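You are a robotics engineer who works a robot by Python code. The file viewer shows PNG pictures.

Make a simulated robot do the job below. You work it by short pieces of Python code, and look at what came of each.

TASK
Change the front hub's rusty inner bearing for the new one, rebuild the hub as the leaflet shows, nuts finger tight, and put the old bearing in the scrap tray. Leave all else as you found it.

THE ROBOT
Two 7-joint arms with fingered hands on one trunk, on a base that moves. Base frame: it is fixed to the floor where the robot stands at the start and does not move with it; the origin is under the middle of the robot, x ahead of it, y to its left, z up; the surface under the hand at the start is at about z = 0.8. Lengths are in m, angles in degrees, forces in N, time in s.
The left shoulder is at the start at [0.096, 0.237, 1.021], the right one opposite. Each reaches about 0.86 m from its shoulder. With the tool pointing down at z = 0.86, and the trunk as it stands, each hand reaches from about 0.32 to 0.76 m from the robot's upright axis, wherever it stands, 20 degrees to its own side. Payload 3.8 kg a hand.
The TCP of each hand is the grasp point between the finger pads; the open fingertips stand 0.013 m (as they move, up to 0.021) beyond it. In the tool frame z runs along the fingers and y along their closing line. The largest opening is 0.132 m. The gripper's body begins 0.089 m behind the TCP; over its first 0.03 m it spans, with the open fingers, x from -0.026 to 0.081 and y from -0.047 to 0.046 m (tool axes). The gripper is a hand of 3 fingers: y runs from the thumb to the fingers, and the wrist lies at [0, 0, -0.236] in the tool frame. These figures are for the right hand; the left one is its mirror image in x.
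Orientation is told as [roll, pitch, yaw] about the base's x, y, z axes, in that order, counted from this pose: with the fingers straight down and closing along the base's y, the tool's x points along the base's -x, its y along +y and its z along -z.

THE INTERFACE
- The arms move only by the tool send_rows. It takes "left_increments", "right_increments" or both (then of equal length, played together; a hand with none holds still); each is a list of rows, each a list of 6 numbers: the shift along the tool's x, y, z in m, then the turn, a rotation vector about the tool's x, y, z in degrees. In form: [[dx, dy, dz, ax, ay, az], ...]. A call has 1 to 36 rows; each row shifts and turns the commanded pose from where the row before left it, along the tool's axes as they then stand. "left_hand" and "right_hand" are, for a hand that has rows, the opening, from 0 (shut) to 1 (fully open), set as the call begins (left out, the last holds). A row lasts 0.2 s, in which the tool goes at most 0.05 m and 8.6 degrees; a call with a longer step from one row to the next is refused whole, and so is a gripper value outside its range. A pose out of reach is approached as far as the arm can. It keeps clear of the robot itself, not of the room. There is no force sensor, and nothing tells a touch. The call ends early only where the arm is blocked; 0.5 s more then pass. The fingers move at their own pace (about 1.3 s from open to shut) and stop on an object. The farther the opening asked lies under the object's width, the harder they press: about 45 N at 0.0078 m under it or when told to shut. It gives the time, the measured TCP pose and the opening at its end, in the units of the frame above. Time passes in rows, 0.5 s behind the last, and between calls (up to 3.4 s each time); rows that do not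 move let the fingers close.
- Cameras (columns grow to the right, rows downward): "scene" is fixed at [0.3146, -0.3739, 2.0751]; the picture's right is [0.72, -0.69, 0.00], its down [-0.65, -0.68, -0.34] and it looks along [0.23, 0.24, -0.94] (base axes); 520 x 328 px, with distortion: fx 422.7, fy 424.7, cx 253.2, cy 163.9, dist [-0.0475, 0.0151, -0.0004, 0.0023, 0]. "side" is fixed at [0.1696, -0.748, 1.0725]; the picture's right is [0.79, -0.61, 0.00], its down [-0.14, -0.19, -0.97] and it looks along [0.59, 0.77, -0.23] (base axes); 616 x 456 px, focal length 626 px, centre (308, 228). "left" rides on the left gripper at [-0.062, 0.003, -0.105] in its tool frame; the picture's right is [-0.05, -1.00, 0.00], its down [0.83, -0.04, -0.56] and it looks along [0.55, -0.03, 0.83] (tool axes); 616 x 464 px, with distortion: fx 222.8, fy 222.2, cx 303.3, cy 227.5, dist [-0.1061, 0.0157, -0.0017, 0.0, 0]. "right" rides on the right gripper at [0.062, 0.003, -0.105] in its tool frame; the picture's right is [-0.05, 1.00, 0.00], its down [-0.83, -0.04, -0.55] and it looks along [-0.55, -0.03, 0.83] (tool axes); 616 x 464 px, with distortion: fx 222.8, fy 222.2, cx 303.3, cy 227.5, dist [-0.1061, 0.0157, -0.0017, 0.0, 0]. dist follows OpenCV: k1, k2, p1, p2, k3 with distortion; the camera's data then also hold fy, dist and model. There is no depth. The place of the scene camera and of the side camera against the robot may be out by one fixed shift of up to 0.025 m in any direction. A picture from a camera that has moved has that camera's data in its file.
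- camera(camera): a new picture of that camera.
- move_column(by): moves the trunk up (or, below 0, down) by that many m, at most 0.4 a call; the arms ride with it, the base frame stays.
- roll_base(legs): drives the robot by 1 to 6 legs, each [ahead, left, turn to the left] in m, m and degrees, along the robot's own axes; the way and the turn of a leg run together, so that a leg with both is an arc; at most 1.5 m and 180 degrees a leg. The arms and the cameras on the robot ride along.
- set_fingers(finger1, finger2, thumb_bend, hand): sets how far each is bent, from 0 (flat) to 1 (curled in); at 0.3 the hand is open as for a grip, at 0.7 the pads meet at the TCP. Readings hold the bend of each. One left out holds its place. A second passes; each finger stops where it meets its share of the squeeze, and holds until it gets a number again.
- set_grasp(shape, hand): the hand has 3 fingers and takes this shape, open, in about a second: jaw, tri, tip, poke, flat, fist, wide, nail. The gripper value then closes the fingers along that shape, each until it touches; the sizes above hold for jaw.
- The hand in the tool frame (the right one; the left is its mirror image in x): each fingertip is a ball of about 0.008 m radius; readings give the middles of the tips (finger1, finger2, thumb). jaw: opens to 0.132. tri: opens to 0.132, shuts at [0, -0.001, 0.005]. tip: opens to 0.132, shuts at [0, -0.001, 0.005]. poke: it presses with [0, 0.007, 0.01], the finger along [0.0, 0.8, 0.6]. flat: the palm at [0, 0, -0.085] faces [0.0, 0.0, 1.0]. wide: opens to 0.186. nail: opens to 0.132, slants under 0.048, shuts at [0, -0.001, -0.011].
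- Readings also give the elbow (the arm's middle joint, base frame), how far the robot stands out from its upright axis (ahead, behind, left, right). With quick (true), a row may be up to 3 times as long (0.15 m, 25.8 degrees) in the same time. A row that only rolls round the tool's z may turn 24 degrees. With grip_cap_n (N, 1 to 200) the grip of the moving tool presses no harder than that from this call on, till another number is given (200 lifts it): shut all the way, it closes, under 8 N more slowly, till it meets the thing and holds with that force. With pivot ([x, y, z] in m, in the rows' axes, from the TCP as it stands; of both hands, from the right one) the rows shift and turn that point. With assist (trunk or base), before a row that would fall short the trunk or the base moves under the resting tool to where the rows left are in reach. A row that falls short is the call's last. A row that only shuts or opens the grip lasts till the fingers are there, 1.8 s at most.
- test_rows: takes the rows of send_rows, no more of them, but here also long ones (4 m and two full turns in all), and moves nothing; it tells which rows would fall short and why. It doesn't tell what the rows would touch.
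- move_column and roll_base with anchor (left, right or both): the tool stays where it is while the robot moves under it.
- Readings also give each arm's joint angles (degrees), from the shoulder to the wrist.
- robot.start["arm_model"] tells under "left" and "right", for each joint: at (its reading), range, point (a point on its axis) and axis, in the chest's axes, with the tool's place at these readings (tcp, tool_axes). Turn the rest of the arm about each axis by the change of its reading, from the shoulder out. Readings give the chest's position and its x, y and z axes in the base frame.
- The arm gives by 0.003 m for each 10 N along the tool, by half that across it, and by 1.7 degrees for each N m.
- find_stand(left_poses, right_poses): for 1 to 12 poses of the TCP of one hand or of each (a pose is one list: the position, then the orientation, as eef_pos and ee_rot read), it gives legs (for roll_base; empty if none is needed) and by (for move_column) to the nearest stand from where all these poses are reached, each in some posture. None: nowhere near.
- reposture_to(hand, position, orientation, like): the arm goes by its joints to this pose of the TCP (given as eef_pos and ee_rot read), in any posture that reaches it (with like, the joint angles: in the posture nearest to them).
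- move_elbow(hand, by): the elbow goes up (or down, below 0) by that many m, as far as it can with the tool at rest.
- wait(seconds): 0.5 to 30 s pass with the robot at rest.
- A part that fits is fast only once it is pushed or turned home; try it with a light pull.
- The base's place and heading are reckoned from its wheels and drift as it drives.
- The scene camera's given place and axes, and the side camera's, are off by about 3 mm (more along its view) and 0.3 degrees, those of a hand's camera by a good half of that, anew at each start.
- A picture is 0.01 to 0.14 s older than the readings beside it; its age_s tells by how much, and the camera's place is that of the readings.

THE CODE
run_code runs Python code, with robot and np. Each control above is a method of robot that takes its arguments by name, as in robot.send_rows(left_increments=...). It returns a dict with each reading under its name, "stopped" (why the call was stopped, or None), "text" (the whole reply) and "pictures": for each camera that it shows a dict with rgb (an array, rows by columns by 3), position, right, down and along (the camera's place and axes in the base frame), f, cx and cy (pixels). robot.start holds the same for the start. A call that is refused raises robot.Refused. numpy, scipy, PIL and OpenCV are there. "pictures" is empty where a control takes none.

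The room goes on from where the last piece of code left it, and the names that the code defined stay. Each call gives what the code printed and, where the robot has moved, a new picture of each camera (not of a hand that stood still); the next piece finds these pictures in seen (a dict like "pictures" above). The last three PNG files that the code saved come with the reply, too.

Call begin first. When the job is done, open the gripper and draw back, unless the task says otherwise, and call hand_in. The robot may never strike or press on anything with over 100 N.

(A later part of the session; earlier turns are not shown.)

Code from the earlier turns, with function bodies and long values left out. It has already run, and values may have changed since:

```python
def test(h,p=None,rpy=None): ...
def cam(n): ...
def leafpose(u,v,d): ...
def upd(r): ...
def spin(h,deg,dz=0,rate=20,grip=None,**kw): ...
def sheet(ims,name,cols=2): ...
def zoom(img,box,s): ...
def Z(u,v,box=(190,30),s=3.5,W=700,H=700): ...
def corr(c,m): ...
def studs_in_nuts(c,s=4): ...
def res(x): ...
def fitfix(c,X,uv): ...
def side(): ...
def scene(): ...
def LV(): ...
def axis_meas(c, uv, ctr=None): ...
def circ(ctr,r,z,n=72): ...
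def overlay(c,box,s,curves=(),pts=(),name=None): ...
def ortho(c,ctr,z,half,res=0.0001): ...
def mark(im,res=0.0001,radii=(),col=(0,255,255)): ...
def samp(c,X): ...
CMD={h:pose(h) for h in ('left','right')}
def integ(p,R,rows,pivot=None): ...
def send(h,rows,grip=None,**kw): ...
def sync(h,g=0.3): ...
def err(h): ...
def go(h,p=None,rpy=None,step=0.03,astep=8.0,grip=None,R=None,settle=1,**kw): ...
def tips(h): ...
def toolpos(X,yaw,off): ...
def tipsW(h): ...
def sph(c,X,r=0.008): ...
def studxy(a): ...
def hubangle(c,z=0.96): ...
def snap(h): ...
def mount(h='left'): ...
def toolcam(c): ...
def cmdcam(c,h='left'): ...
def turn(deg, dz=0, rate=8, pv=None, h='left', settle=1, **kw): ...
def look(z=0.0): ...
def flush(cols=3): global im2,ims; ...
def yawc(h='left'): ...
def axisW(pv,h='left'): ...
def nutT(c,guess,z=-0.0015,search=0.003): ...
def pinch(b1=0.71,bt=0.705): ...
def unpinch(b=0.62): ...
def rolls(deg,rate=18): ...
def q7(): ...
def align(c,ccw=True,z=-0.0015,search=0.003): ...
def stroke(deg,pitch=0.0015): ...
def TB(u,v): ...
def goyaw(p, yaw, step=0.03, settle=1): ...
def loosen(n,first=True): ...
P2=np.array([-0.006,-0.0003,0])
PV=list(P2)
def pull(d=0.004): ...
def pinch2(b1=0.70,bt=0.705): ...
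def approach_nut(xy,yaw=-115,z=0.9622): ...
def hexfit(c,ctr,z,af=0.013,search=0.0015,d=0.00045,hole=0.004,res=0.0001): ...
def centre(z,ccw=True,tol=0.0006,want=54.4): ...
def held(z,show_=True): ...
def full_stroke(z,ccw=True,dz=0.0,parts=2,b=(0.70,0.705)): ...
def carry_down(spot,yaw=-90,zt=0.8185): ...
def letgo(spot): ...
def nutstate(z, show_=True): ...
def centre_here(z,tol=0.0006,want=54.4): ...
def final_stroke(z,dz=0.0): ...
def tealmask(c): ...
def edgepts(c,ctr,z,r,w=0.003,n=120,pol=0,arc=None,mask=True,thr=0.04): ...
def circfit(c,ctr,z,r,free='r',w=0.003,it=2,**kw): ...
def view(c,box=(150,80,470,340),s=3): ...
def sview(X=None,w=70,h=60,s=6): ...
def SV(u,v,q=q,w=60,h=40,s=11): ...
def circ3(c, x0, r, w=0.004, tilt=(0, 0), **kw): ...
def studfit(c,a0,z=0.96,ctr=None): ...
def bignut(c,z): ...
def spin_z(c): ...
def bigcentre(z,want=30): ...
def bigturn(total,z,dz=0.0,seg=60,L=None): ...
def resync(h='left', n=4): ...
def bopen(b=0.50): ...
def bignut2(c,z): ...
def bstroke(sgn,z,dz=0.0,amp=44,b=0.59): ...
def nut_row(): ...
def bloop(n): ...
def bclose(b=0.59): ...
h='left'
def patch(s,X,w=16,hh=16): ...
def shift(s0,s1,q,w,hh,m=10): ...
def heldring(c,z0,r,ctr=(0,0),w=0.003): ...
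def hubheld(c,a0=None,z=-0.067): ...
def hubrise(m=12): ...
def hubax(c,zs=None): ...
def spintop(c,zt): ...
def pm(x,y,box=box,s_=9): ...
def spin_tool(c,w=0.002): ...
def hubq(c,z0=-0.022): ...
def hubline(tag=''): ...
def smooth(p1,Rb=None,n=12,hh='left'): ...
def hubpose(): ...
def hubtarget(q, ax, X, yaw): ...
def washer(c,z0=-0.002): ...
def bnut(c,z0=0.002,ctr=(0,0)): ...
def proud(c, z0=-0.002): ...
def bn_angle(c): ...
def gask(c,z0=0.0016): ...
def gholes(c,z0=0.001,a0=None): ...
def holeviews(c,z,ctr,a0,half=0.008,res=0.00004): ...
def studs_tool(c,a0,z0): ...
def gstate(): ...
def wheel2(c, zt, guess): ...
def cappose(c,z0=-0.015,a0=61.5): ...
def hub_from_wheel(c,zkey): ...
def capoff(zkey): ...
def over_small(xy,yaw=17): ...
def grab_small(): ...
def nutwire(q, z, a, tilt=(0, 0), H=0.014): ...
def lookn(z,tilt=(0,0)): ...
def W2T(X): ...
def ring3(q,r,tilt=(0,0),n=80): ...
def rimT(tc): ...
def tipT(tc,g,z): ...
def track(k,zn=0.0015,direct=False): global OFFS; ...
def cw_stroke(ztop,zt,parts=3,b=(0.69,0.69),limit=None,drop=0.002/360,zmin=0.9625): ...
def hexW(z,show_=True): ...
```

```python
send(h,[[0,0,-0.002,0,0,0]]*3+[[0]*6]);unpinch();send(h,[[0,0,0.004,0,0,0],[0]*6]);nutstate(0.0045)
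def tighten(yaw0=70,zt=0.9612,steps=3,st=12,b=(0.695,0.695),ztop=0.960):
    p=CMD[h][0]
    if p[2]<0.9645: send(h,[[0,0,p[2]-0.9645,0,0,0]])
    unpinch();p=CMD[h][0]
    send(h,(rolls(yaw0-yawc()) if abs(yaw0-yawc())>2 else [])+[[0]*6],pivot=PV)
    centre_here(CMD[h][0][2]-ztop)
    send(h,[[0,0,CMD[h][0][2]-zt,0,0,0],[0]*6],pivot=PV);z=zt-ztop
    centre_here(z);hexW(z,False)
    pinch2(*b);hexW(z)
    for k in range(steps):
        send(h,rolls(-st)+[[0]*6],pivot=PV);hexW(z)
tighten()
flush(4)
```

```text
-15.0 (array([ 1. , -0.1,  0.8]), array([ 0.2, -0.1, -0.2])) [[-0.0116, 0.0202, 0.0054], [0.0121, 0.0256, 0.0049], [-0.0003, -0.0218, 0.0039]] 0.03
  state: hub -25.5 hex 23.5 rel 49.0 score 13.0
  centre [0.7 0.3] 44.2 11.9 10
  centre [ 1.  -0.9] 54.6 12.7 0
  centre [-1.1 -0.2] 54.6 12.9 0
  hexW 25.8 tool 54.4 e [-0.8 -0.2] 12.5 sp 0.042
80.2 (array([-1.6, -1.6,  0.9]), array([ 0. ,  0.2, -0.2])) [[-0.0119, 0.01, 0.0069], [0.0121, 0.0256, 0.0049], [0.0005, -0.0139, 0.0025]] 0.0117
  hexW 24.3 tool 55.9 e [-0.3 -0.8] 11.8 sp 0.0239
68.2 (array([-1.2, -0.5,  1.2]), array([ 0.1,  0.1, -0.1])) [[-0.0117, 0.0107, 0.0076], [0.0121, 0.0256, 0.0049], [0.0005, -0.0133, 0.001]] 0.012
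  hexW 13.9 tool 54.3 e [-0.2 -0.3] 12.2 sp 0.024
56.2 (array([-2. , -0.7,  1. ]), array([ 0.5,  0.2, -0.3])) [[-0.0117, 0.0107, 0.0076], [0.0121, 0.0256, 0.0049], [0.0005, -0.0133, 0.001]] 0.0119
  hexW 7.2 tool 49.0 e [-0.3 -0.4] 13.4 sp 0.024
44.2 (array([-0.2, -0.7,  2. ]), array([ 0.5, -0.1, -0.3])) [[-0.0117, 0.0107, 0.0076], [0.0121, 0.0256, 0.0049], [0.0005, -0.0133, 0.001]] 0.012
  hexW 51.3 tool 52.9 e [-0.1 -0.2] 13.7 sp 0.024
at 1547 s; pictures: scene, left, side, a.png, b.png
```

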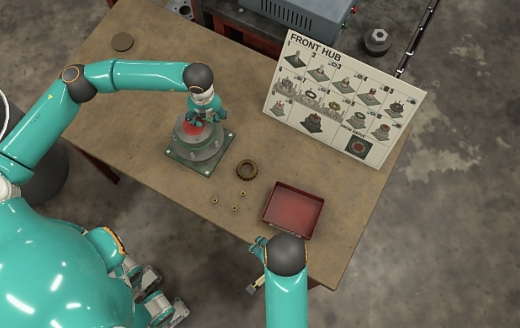

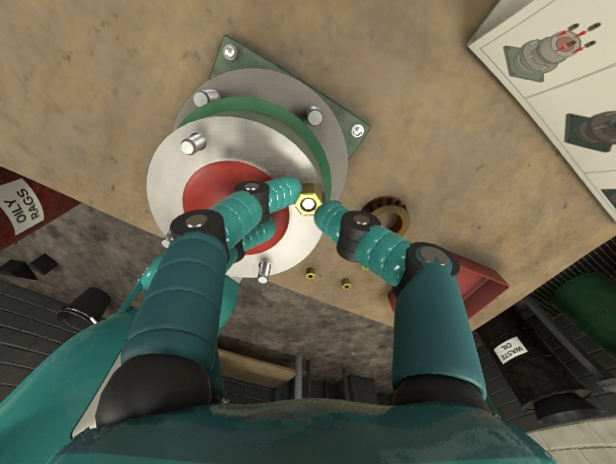

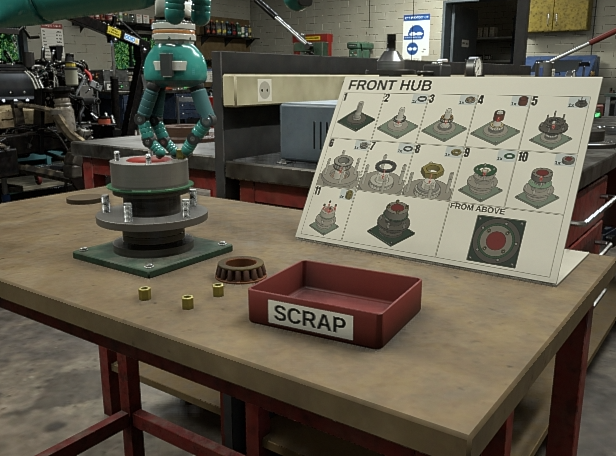

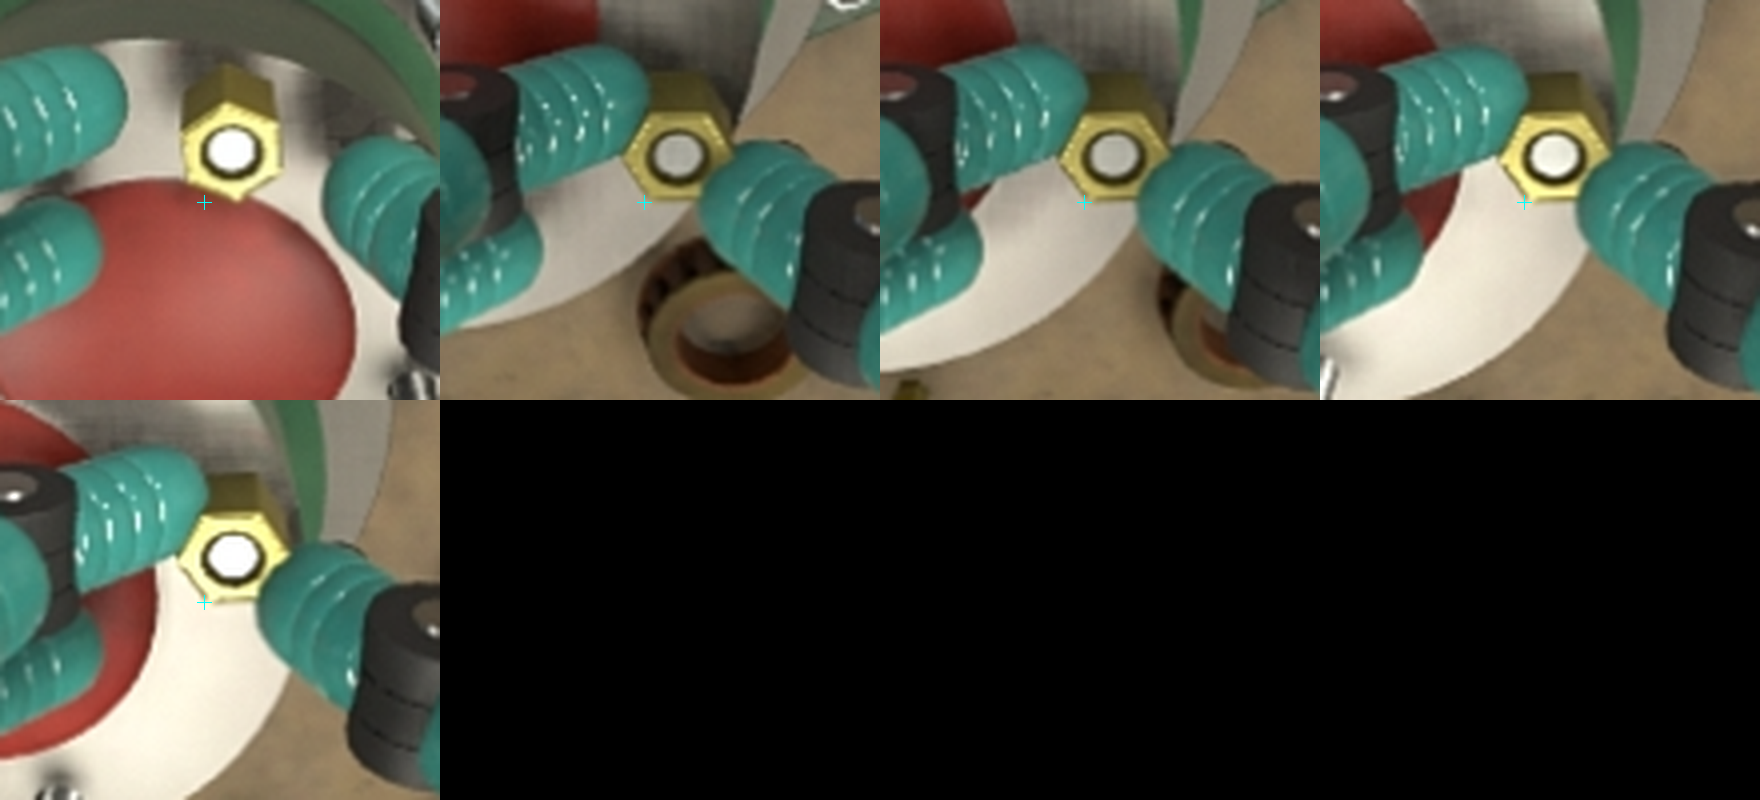

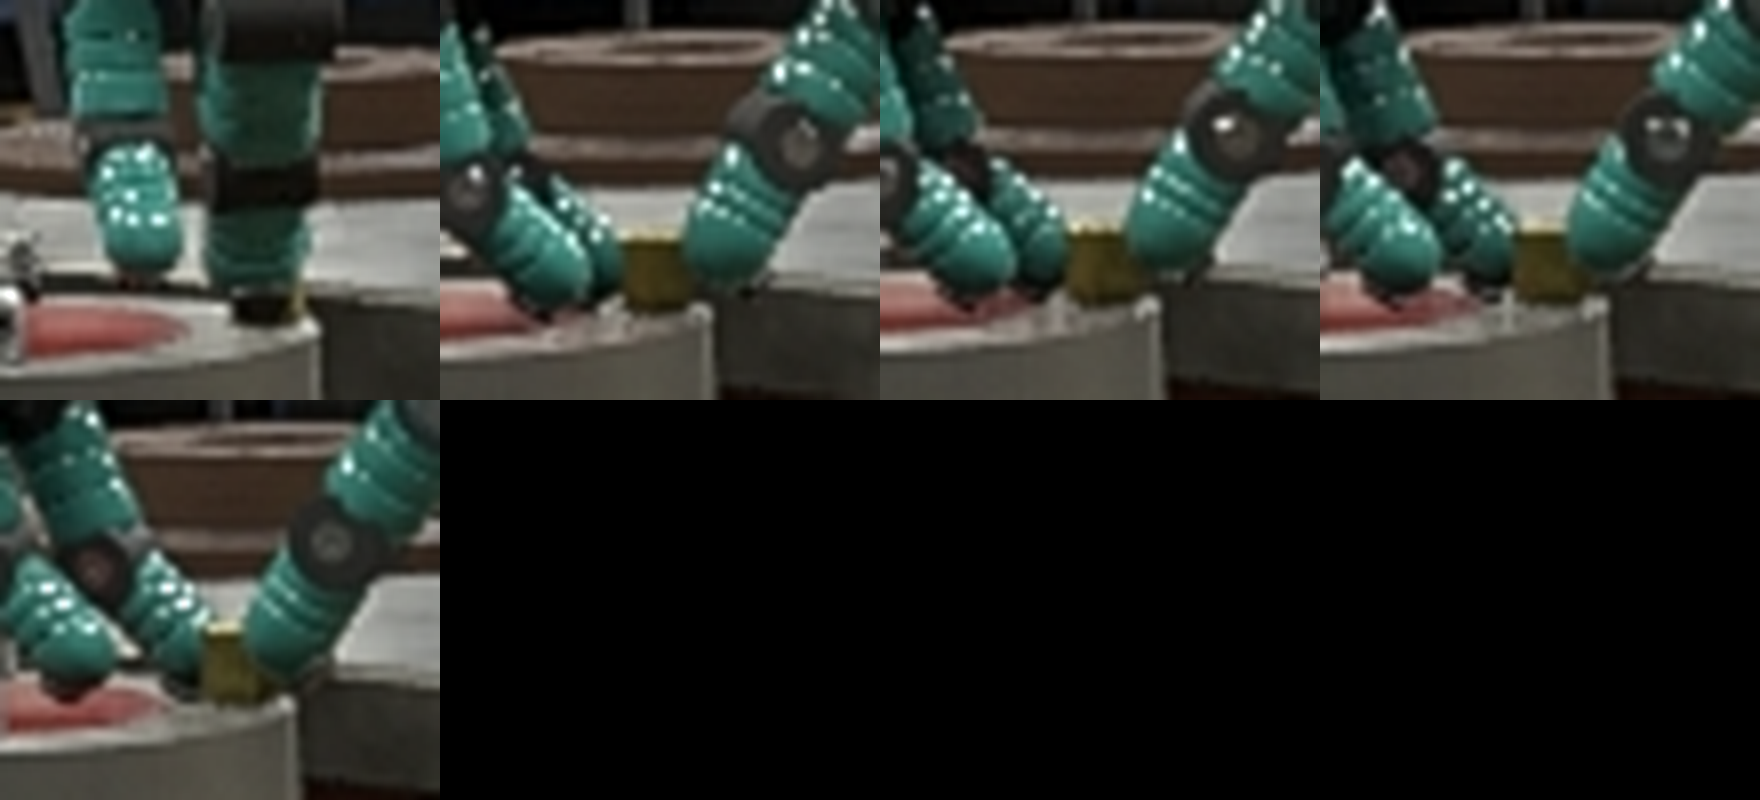

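```python
def turn_to_stop(z,st=15,n=8,showall=False):
    a0=hexW(z,False);tot=0;lag=0
    for k in range(n):
        if q7()-st<-168: print('joint end');break
        send(h,rolls(-st)+[[0]*6],pivot=PV);a=hexW(z,showall or k%2==1);d=(a0-a+15)%60-15;a0=a;tot+=d;lag+=st-d
        print('   moved',round(d,1),'total',round(tot,1),'lag',round(lag,1))
        if lag>20: break
    return tot,lag
turn_to_stop(0.0012)
look();flush(4)
```

```text
hexW 51.9 tool 52.3 e [-0.1 -0.2] 13.7 sp 0.024
  hexW 38.6 tool 50.6 e [0.2 0. ] 13.2 sp 0.024
   moved 13.3 total 13.3 lag 1.7
14.2 (array([-0.8,  0.2,  1.3]), array([ 0.3,  0.1, -0.2])) [[-0.0117, 0.0107, 0.0076], [0.0121, 0.0256, 0.0049], [0.0005, -0.0133, 0.001]] 0.0121
  hexW 25.9 tool 48.3 e [0.2 0.1] 13.2 sp 0.024
   moved 12.7 total 26.0 lag 4.0
  hexW 9.5 tool 49.7 e [0.3 0.1] 14.2 sp 0.024
   moved 16.4 total 42.4 lag 2.6
-15.8 (array([0.4, 0.1, 1.4]), array([ 0.6, -0.2, -0.2])) [[-0.0117, 0.0107, 0.0076], [0.0121, 0.0256, 0.0049], [0.0005, -0.0133, 0.001]] 0.0121
  hexW 52.6 tool 51.6 e [0.1 0. ] 14.6 sp 0.024
   moved 16.9 total 59.3 lag 0.7
  hexW 37.5 tool 51.7 e [ 0.1 -0. ] 13.1 sp 0.024
   moved 15.1 total 74.4 lag 0.6
-45.8 (array([-0.8,  0.2,  0.8]), array([ 0.3, -0.2, -0.5])) [[-0.0117, 0.0107, 0.0076], [0.0121, 0.0256, 0.0049], [0.0005, -0.0133, 0.001]] 0.012
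  hexW 23.1 tool 51.1 e [ 0.4 -0.1] 11.7 sp 0.024
   moved 14.4 total 88.8 lag 1.2
  hexW 9.0 tool 50.2 e [ 0.3 -0.6] 11.1 sp 0.0234
   moved 14.1 total 102.9 lag 2.1
-75.8 (array([-0.6, -0.1,  1.4]), array([ 0. , -0.2, -0.3])) [[-0.0118, 0.0101, 0.0075], [0.0121, 0.0256, 0.0049], [0.0005, -0.0133, 0.001]] 0.012
  hexW 52.3 tool 51.9 e [ 0.6 -0.6] 10.4 sp 0.0234
   moved 16.7 total 119.6 lag 0.4
-75.8 (array([-0.6, -0.1,  1.4]), array([ 0. , -0.2, -0.3])) [[-0.0118, 0.0101, 0.0075], [0.0121, 0.0256, 0.0049], [0.0005, -0.0133, 0.001]] 0.012
at 1552 s; pictures: scene, left, side, a.png, b.png
```

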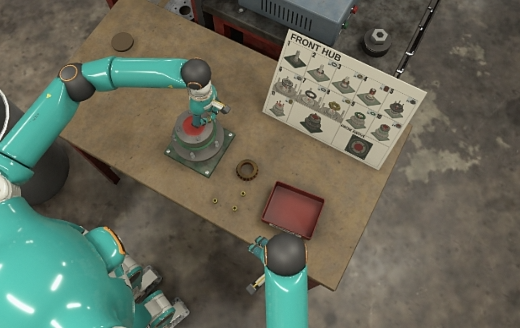

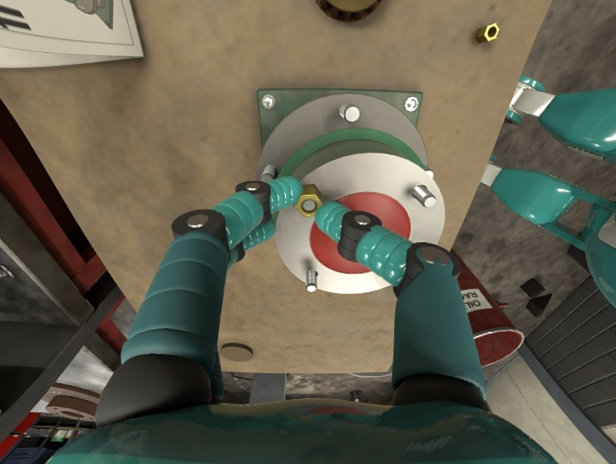

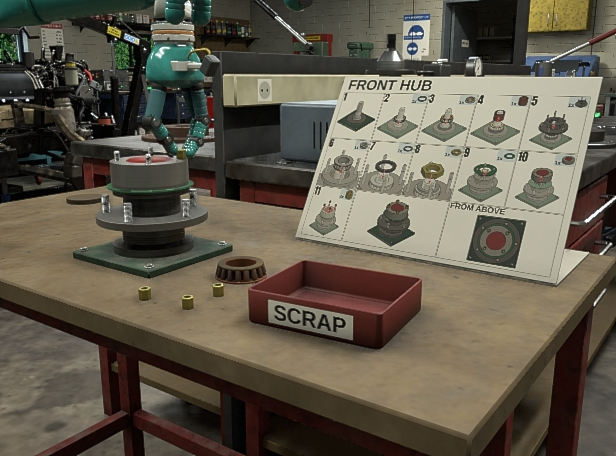

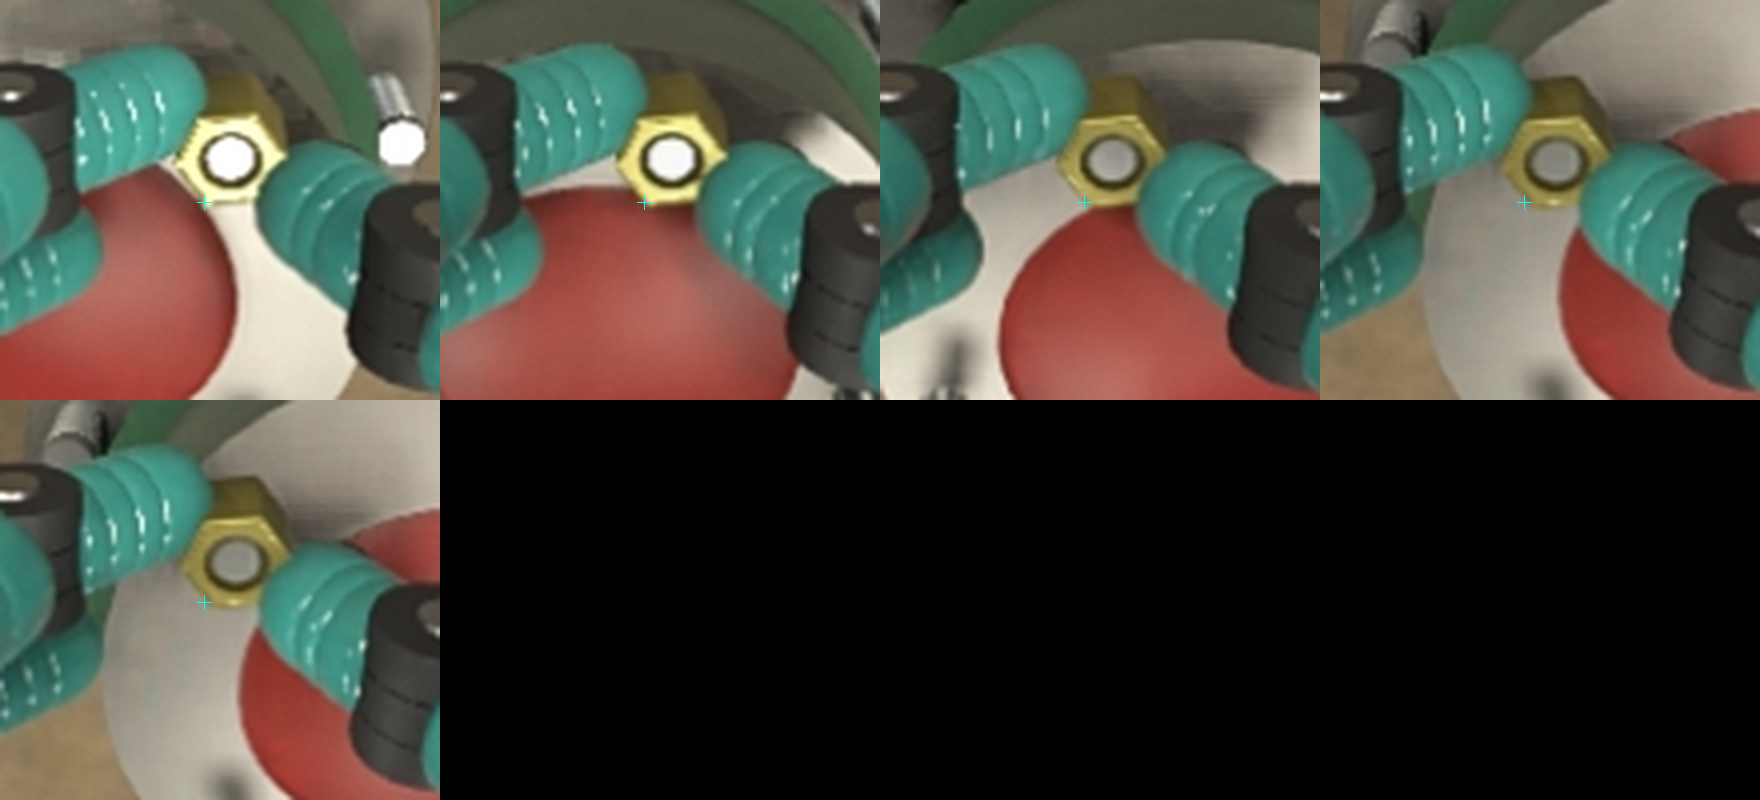

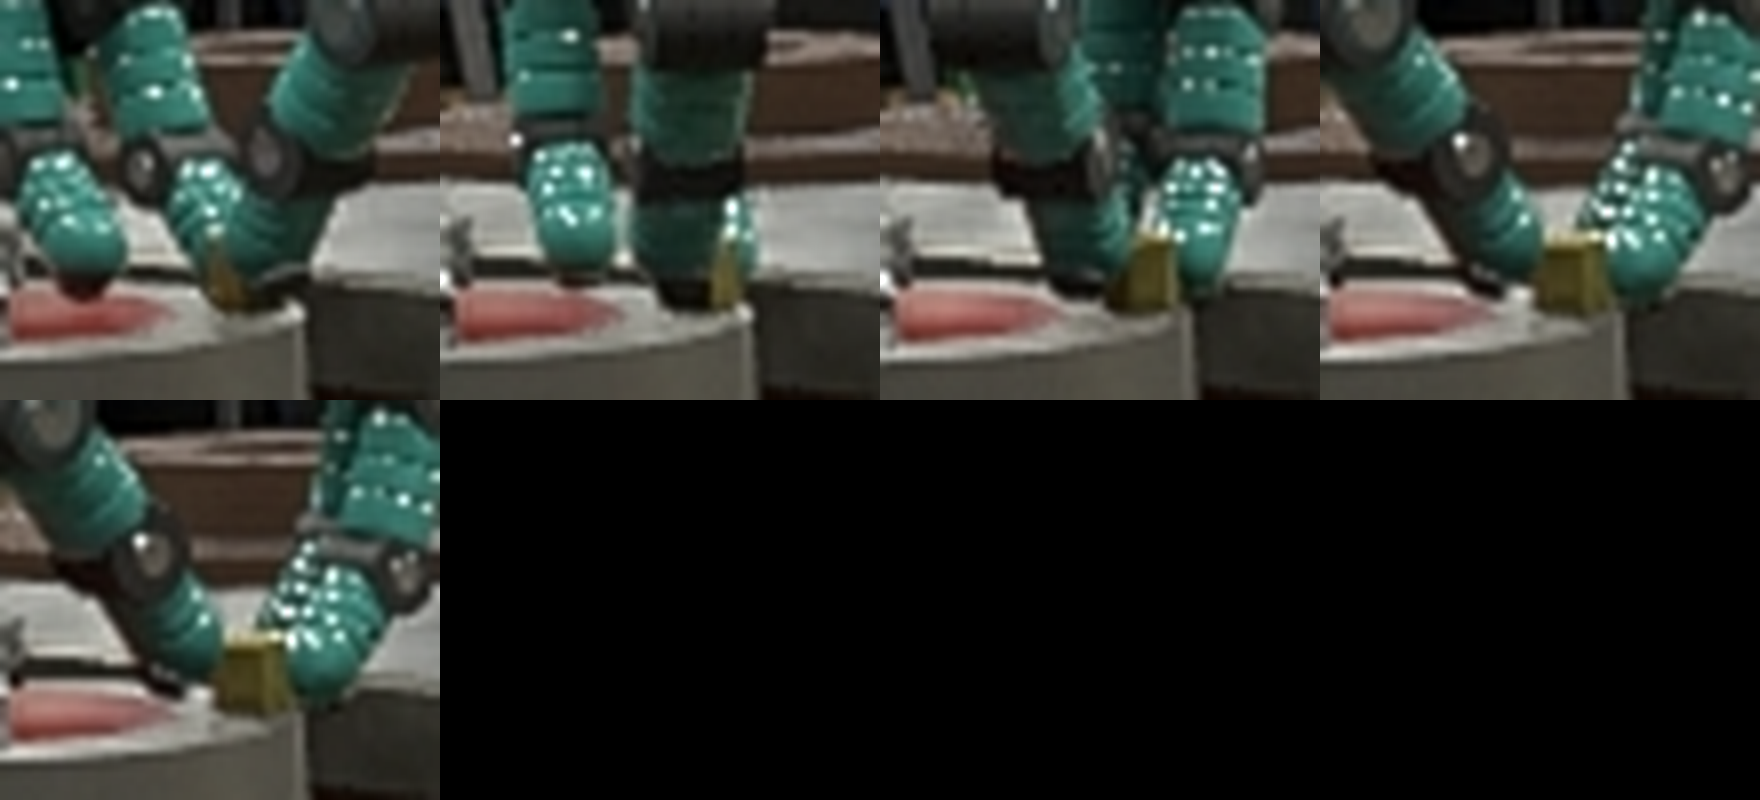

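```python
print(q7())
turn_to_stop(0.0012,showall=True)
flush(4)
```

```text
-117.4
  hexW 52.7 tool 51.5 e [ 0.6 -0.6] 10.5 sp 0.0234
-90.8 (array([1.3, 0.8, 0.9]), array([ 0.2, -0.3, -0.1])) [[-0.012, 0.0102, 0.0083], [0.0121, 0.0256, 0.0049], [0.0001, -0.0144, 0.001]] 0.0115
  hexW 38.0 tool 51.2 e [ 0.5 -1. ] 10.4 sp 0.0246
   moved 14.7 total 14.7 lag 0.3
-105.8 (array([ 2.3, -0.5,  1.2]), array([ 0.1, -0.2, -0.4])) [[-0.0117, 0.0087, 0.0079], [0.0121, 0.0256, 0.0049], [0.0002, -0.014, 0.0014]] 0.0115
  hexW 23.4 tool 50.8 e [ 0.2 -1.2] 10.7 sp 0.0227
   moved 14.6 total 29.3 lag 0.7
-120.8 (array([-0.3, -0. , -0.3]), array([ 0.3, -0.2, -0.4])) [[-0.0121, 0.0105, 0.008], [0.0121, 0.0256, 0.0049], [0.0001, -0.0143, 0.0014]] 0.012
  hexW 8.9 tool 50.3 e [ 0.2 -0.8] 9.7 sp 0.0248
   moved 14.5 total 43.8 lag 1.2
joint end
at 1554 s; pictures: scene, left, side, a.png, b.png
```

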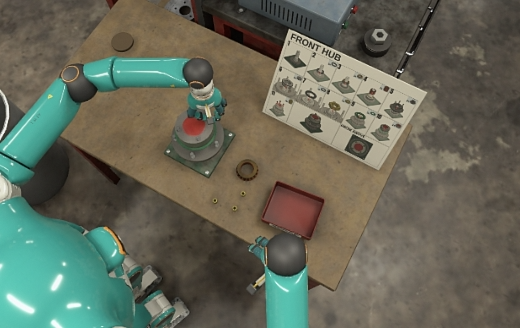

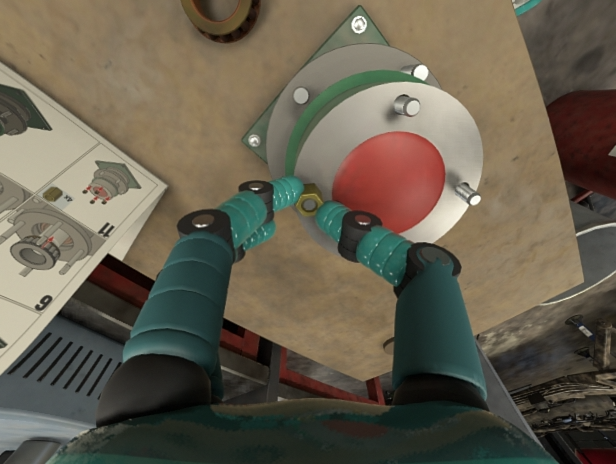

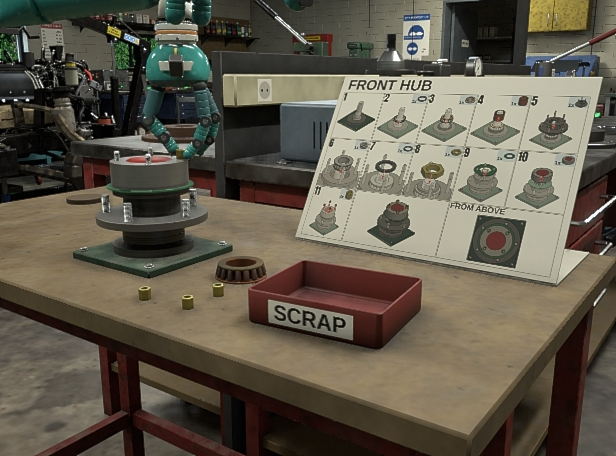

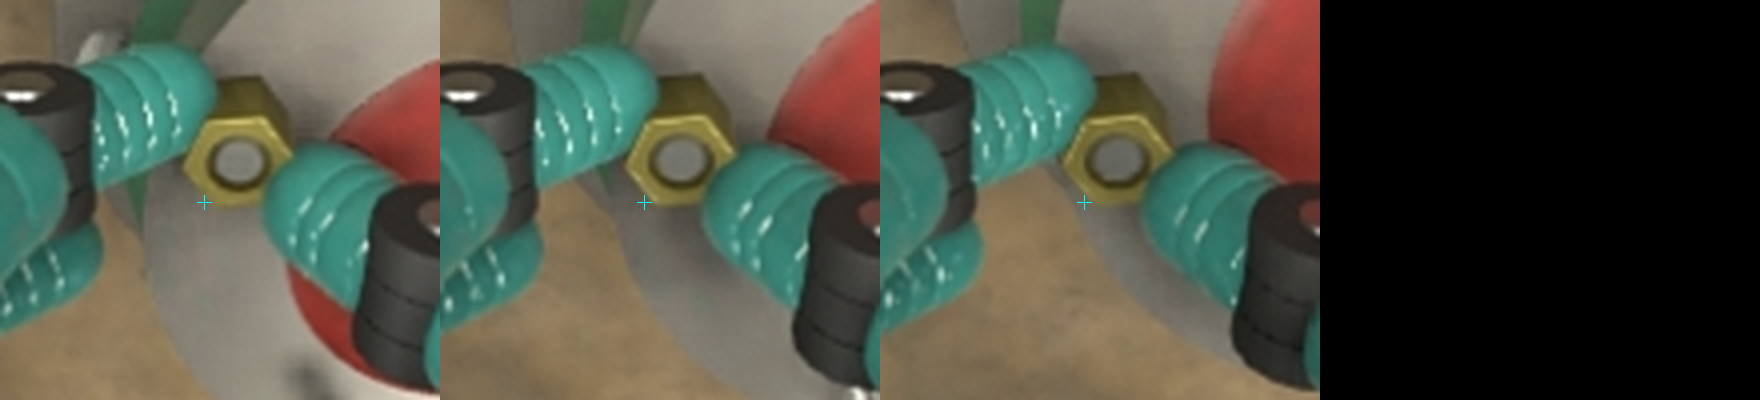

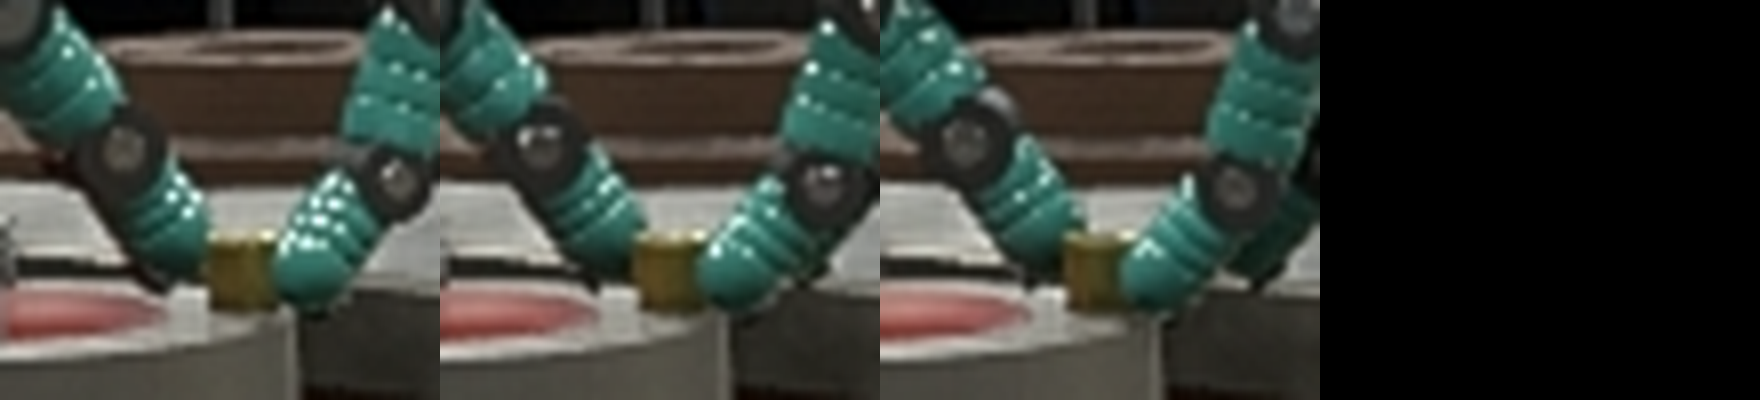

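```python
def regrip(q0=140,zt=0.9618,b=(0.695,0.695),ztop=0.960):
    p=CMD[h][0]
    unpinch(0.66)
    if p[2]<0.9645: send(h,[[0,0,p[2]-0.9645,0,0,0]])
    unpinch();p=CMD[h][0]
    send(h,rolls(q0-q7())+[[0]*6],pivot=PV)
    ok=centre(p[2]-ztop,False) if q0==140 else centre_here(p[2]-ztop)
    if not ok: return False
    send(h,[[0,0,CMD[h][0][2]-zt,0,0,0],[0]*6],pivot=PV);z=zt-ztop
    if not centre_here(z): return False
    hexW(z,False);pinch2(*b);return held(z)
if regrip(): turn_to_stop(0.0018,st=20,n=11)
flush(4)
```

```text
centre [ 0.3 -0.2] 54.6 11.7 0
  centre [ 0.9 -0.2] 54.9 11.8 0
  hexW 7.8 tool 54.8 e [0.1 0.4] 11.5 sp 0.0439
-177.4 (array([-0.3,  0.7, -0.1]), array([-0. ,  0. , -0.1])) [[-0.0125, 0.012, 0.0065], [0.0121, 0.0256, 0.0049], [0.0008, -0.0115, 0.0056]] 0.0099
  held [-0.2  0.3] 56.3 12.1 spacing 0.0235 True
  hexW 6.2 tool 56.4 e [-0.2  0.3] 12.0 sp 0.0235
  hexW 47.2 tool 55.4 e [-0.4  0.5] 14.5 sp 0.0235
   moved 19.0 total 19.0 lag 1.0
142.6 (array([-0.6,  0. , -0.2]), array([-0. ,  0.1, -0.3])) [[-0.0125, 0.012, 0.0065], [0.0121, 0.0256, 0.0049], [0.0008, -0.0115, 0.0056]] 0.0099
  hexW 28.8 tool 53.8 e [-0.3  0.6] 14.7 sp 0.0235
   moved 18.4 total 37.4 lag 2.6
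  hexW 9.6 tool 53.0 e [-0.3  0.8] 14.4 sp 0.0228
   moved 19.2 total 56.6 lag 3.4
102.6 (array([-0.4,  0.2,  0.6]), array([ 0.2,  0.2, -0.2])) [[-0.0124, 0.0122, 0.0044], [0.0121, 0.0256, 0.0049], [-0.0003, -0.0123, 0.0045]] 0.0116
  hexW 47.3 tool 55.3 e [-0.1  0.6] 14.9 sp 0.0245
   moved 22.3 total 78.9 lag 1.1
  hexW 29.0 tool 53.6 e [0.1 1.5] 12.1 sp 0.0227
   moved 18.3 total 97.2 lag 2.8
62.6 (array([-0. , -0.8,  0.4]), array([ 0.1,  0.5, -0.3])) [[-0.0117, 0.011, 0.0059], [0.013, 0.0242, 0.006], [0.0, -0.012, 0.0055]] 0.011
  hexW 12.0 tool 50.6 e [0.3 0.6] 12.9 sp 0.023
   moved 17.0 total 114.2 lag 5.8
  hexW 51.5 tool 51.1 e [0.8 0.5] 14.5 sp 0.0266
   moved 20.5 total 134.7 lag 5.3
22.6 (array([1.6, 1.1, 0.7]), array([0.3, 0. , 0.1])) [[-0.0122, 0.0118, 0.005], [0.0119, 0.0257, 0.0047], [0.0002, -0.0132, 0.0039]] 0.0111
  hexW 37.7 tool 44.9 e [1.6 0.1] 12.6 sp 0.025
   moved 13.8 total 148.5 lag 11.5
  hexW 21.7 tool 40.9 e [1.4 1. ] 13.2 sp 0.0238
   moved 16.0 total 164.5 lag 15.5
-17.4 (array([ 0.1, -1. ,  0.4]), array([ 0.3,  0. , -0.1])) [[-0.0123, 0.0102, 0.0049], [0.012, 0.024, 0.0048], [-0.0005, -0.0064, 0.0043]] 0.0064
  hexW 59.7 tool 42.9 e [0.8 1.6] 10.0 sp 0.0166
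   moved 22.0 total 186.5 lag 13.5
  hexW 34.5 tool 48.1 e [0.7 2.7] 8.2 sp 0.017
   moved 25.2 total 211.7 lag 8.3
at 1575 s; pictures: scene, left, side, a.png, b.png
```

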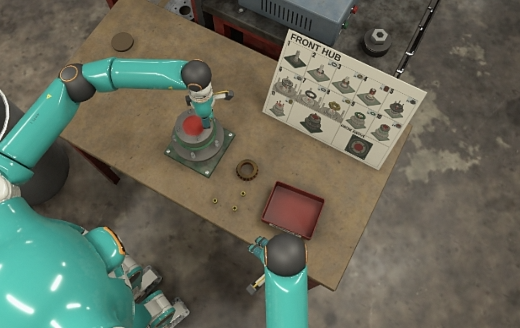

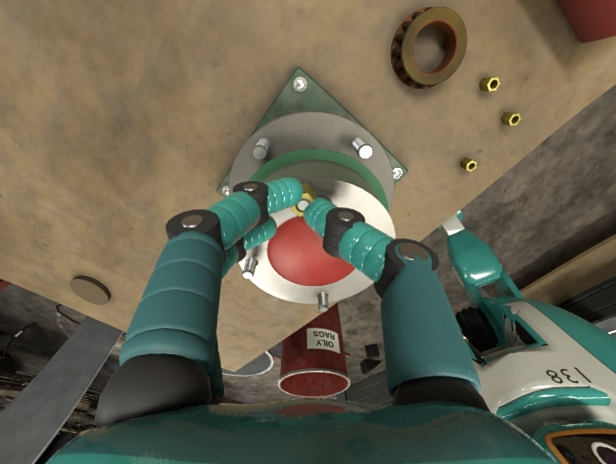

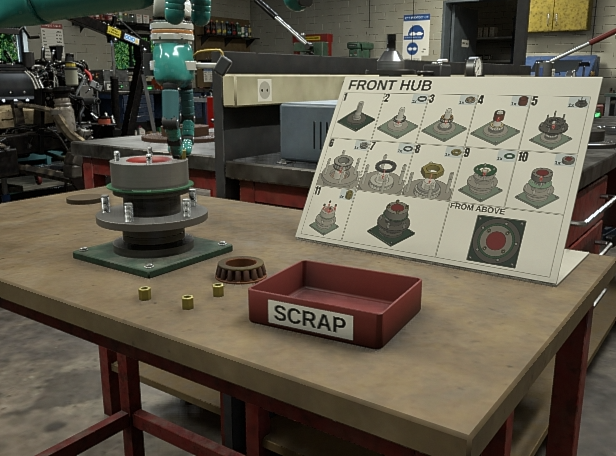

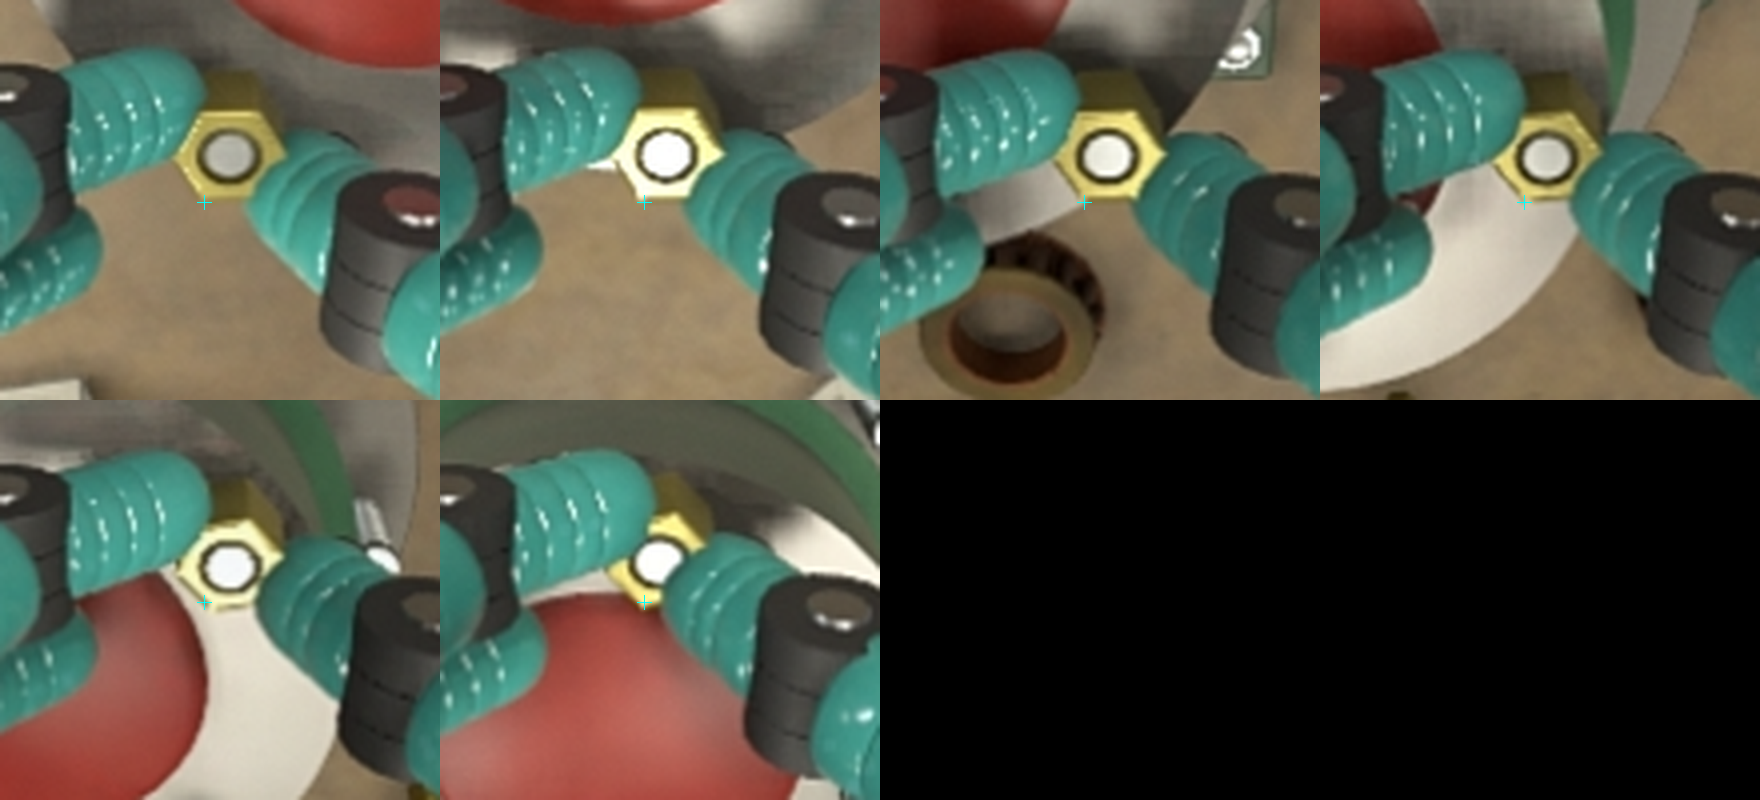

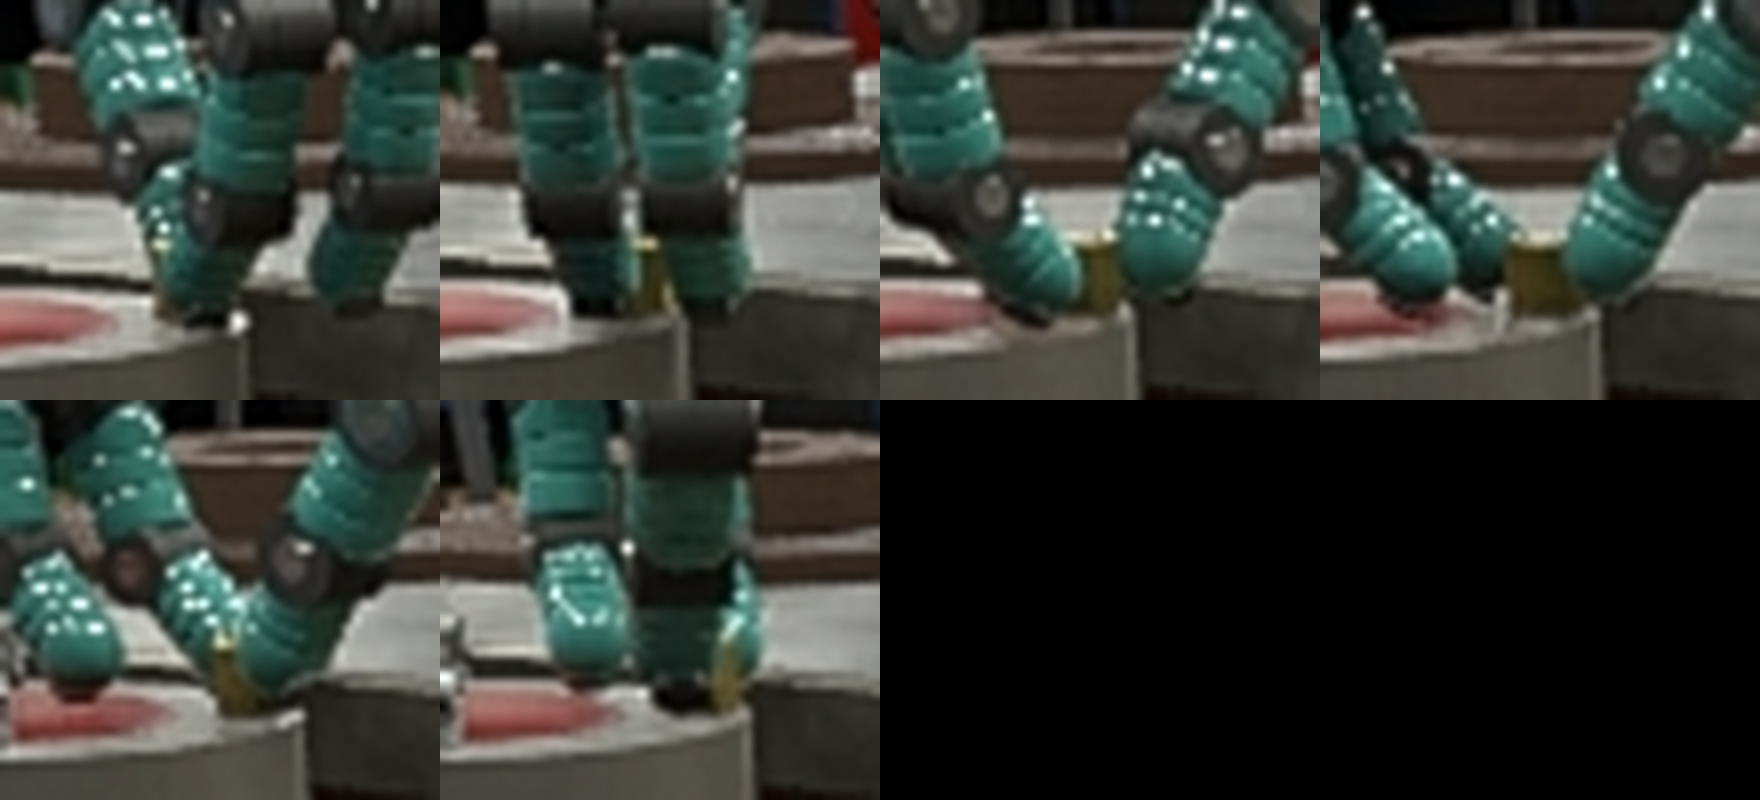

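```python
send(h,[[0,0,-0.002,0,0,0]]*3+[[0]*6]);unpinch();send(h,[[0,0,0.003,0,0,0],[0]*6]);nutstate(CMD[h][0][2]-0.960)
def depth(z,c=None):
    c=LV() if c is None else c;tc=toolcam(c);q,a,s_=nutT(c,P2,z,0.005)
    r=circfit(tc,q,z,0.0029,w=0.0011,n=40,pol=-1,free='',mask=False)
    if not r: return None
    d=r[0][:2]-q;cp=tc['position'];dep=-d[0]*(z-cp[2])/(q[0]-cp[0])
    print('  tip below nut top',round(dep*1000,2),'mm; side',round(d[1]*1000,2),'hexW',round((180+yawc()-a)%60,1),s_);return dep
depth(CMD[h][0][2]-0.960)
if regrip():
    depth(0.0018);turn_to_stop(0.0018,st=20,n=7);depth(0.0018)
flush(4)
```

```text
-37.4 (array([ 0.2, -0. , -0.1]), array([0.1, 0. , 0.1])) [[-0.0121, 0.0212, 0.0065], [0.012, 0.024, 0.0048], [0.0002, -0.0222, 0.0036]] 0.0294
  state: hub -23.7 hex 37.1 rel 0.8 score 12.3
  tip below nut top -0.04 mm; side 0.14 hexW 37.0 12.3
  centre [-0.5 -0.8] 22.3 11.4 -28
  centre [-0.3 -0.1] 53.4 14.2 1
  centre [0.1 0. ] 53.6 14.0 1
  hexW 39.1 tool 53.9 e [0.1 0. ] 14.0 sp 0.0429
153.0 (array([ 0.7,  0.2, -0.1]), array([ 0.3,  0.1, -0.2])) [[-0.0114, 0.0104, 0.0065], [0.012, 0.024, 0.0048], [0.0003, -0.0114, 0.005]] 0.0103
  held [0.1 0.6] 54.9 14.1 spacing 0.0218 True
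  tip below nut top 0.19 mm; side 0.06 hexW 38.3 14.0
  hexW 38.3 tool 54.7 e [0.1 0.6] 14.1 sp 0.0218
  hexW 21.3 tool 51.7 e [0.2 0.5] 13.7 sp 0.0218
   moved 17.0 total 17.0 lag 3.0
113.0 (array([ 0.9,  0. , -0.7]), array([ 0.1, -0.1, -0.2])) [[-0.0114, 0.0104, 0.0065], [0.012, 0.024, 0.0048], [0.0003, -0.0114, 0.005]] 0.0105
  hexW 4.2 tool 48.8 e [0.  0.7] 14.1 sp 0.0218
   moved 17.1 total 34.1 lag 5.9
  hexW 49.7 tool 43.3 e [0.2 1. ] 12.5 sp 0.0236
   moved 14.5 total 48.6 lag 11.4
73.0 (array([ 1.3, -1.2,  0.8]), array([ 0.2, -0.1, -0. ])) [[-0.0119, 0.0117, 0.006], [0.012, 0.024, 0.0048], [0.0002, -0.011, 0.0054]] 0.0106
  hexW 28.0 tool 45.0 e [-0.8  0.8] 11.3 sp 0.0227
   moved 21.7 total 70.3 lag 9.7
  hexW 12.2 tool 40.8 e [-1.1  1.6] 13.8 sp 0.0231
   moved 15.8 total 86.1 lag 13.9
33.0 (array([ 0. , -0.2,  1.1]), array([ 0.4, -0.1, -0.1])) [[-0.0117, 0.0121, 0.0054], [0.0118, 0.0248, 0.0052], [0.0, -0.01, 0.0036]] 0.0109
  hexW 45.2 tool 47.8 e [-0.2  1.7] 13.9 sp 0.0221
   moved 27.0 total 113.1 lag 6.9
  hexW 27.7 tool 45.3 e [1.1 1.6] 13.9 sp 0.0223
   moved 17.5 total 130.6 lag 9.4
  tip below nut top -0.27 mm; side 0.03 hexW 27.8 13.8
at 1595 s; pictures: scene, left, side, a.png, b.png
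```

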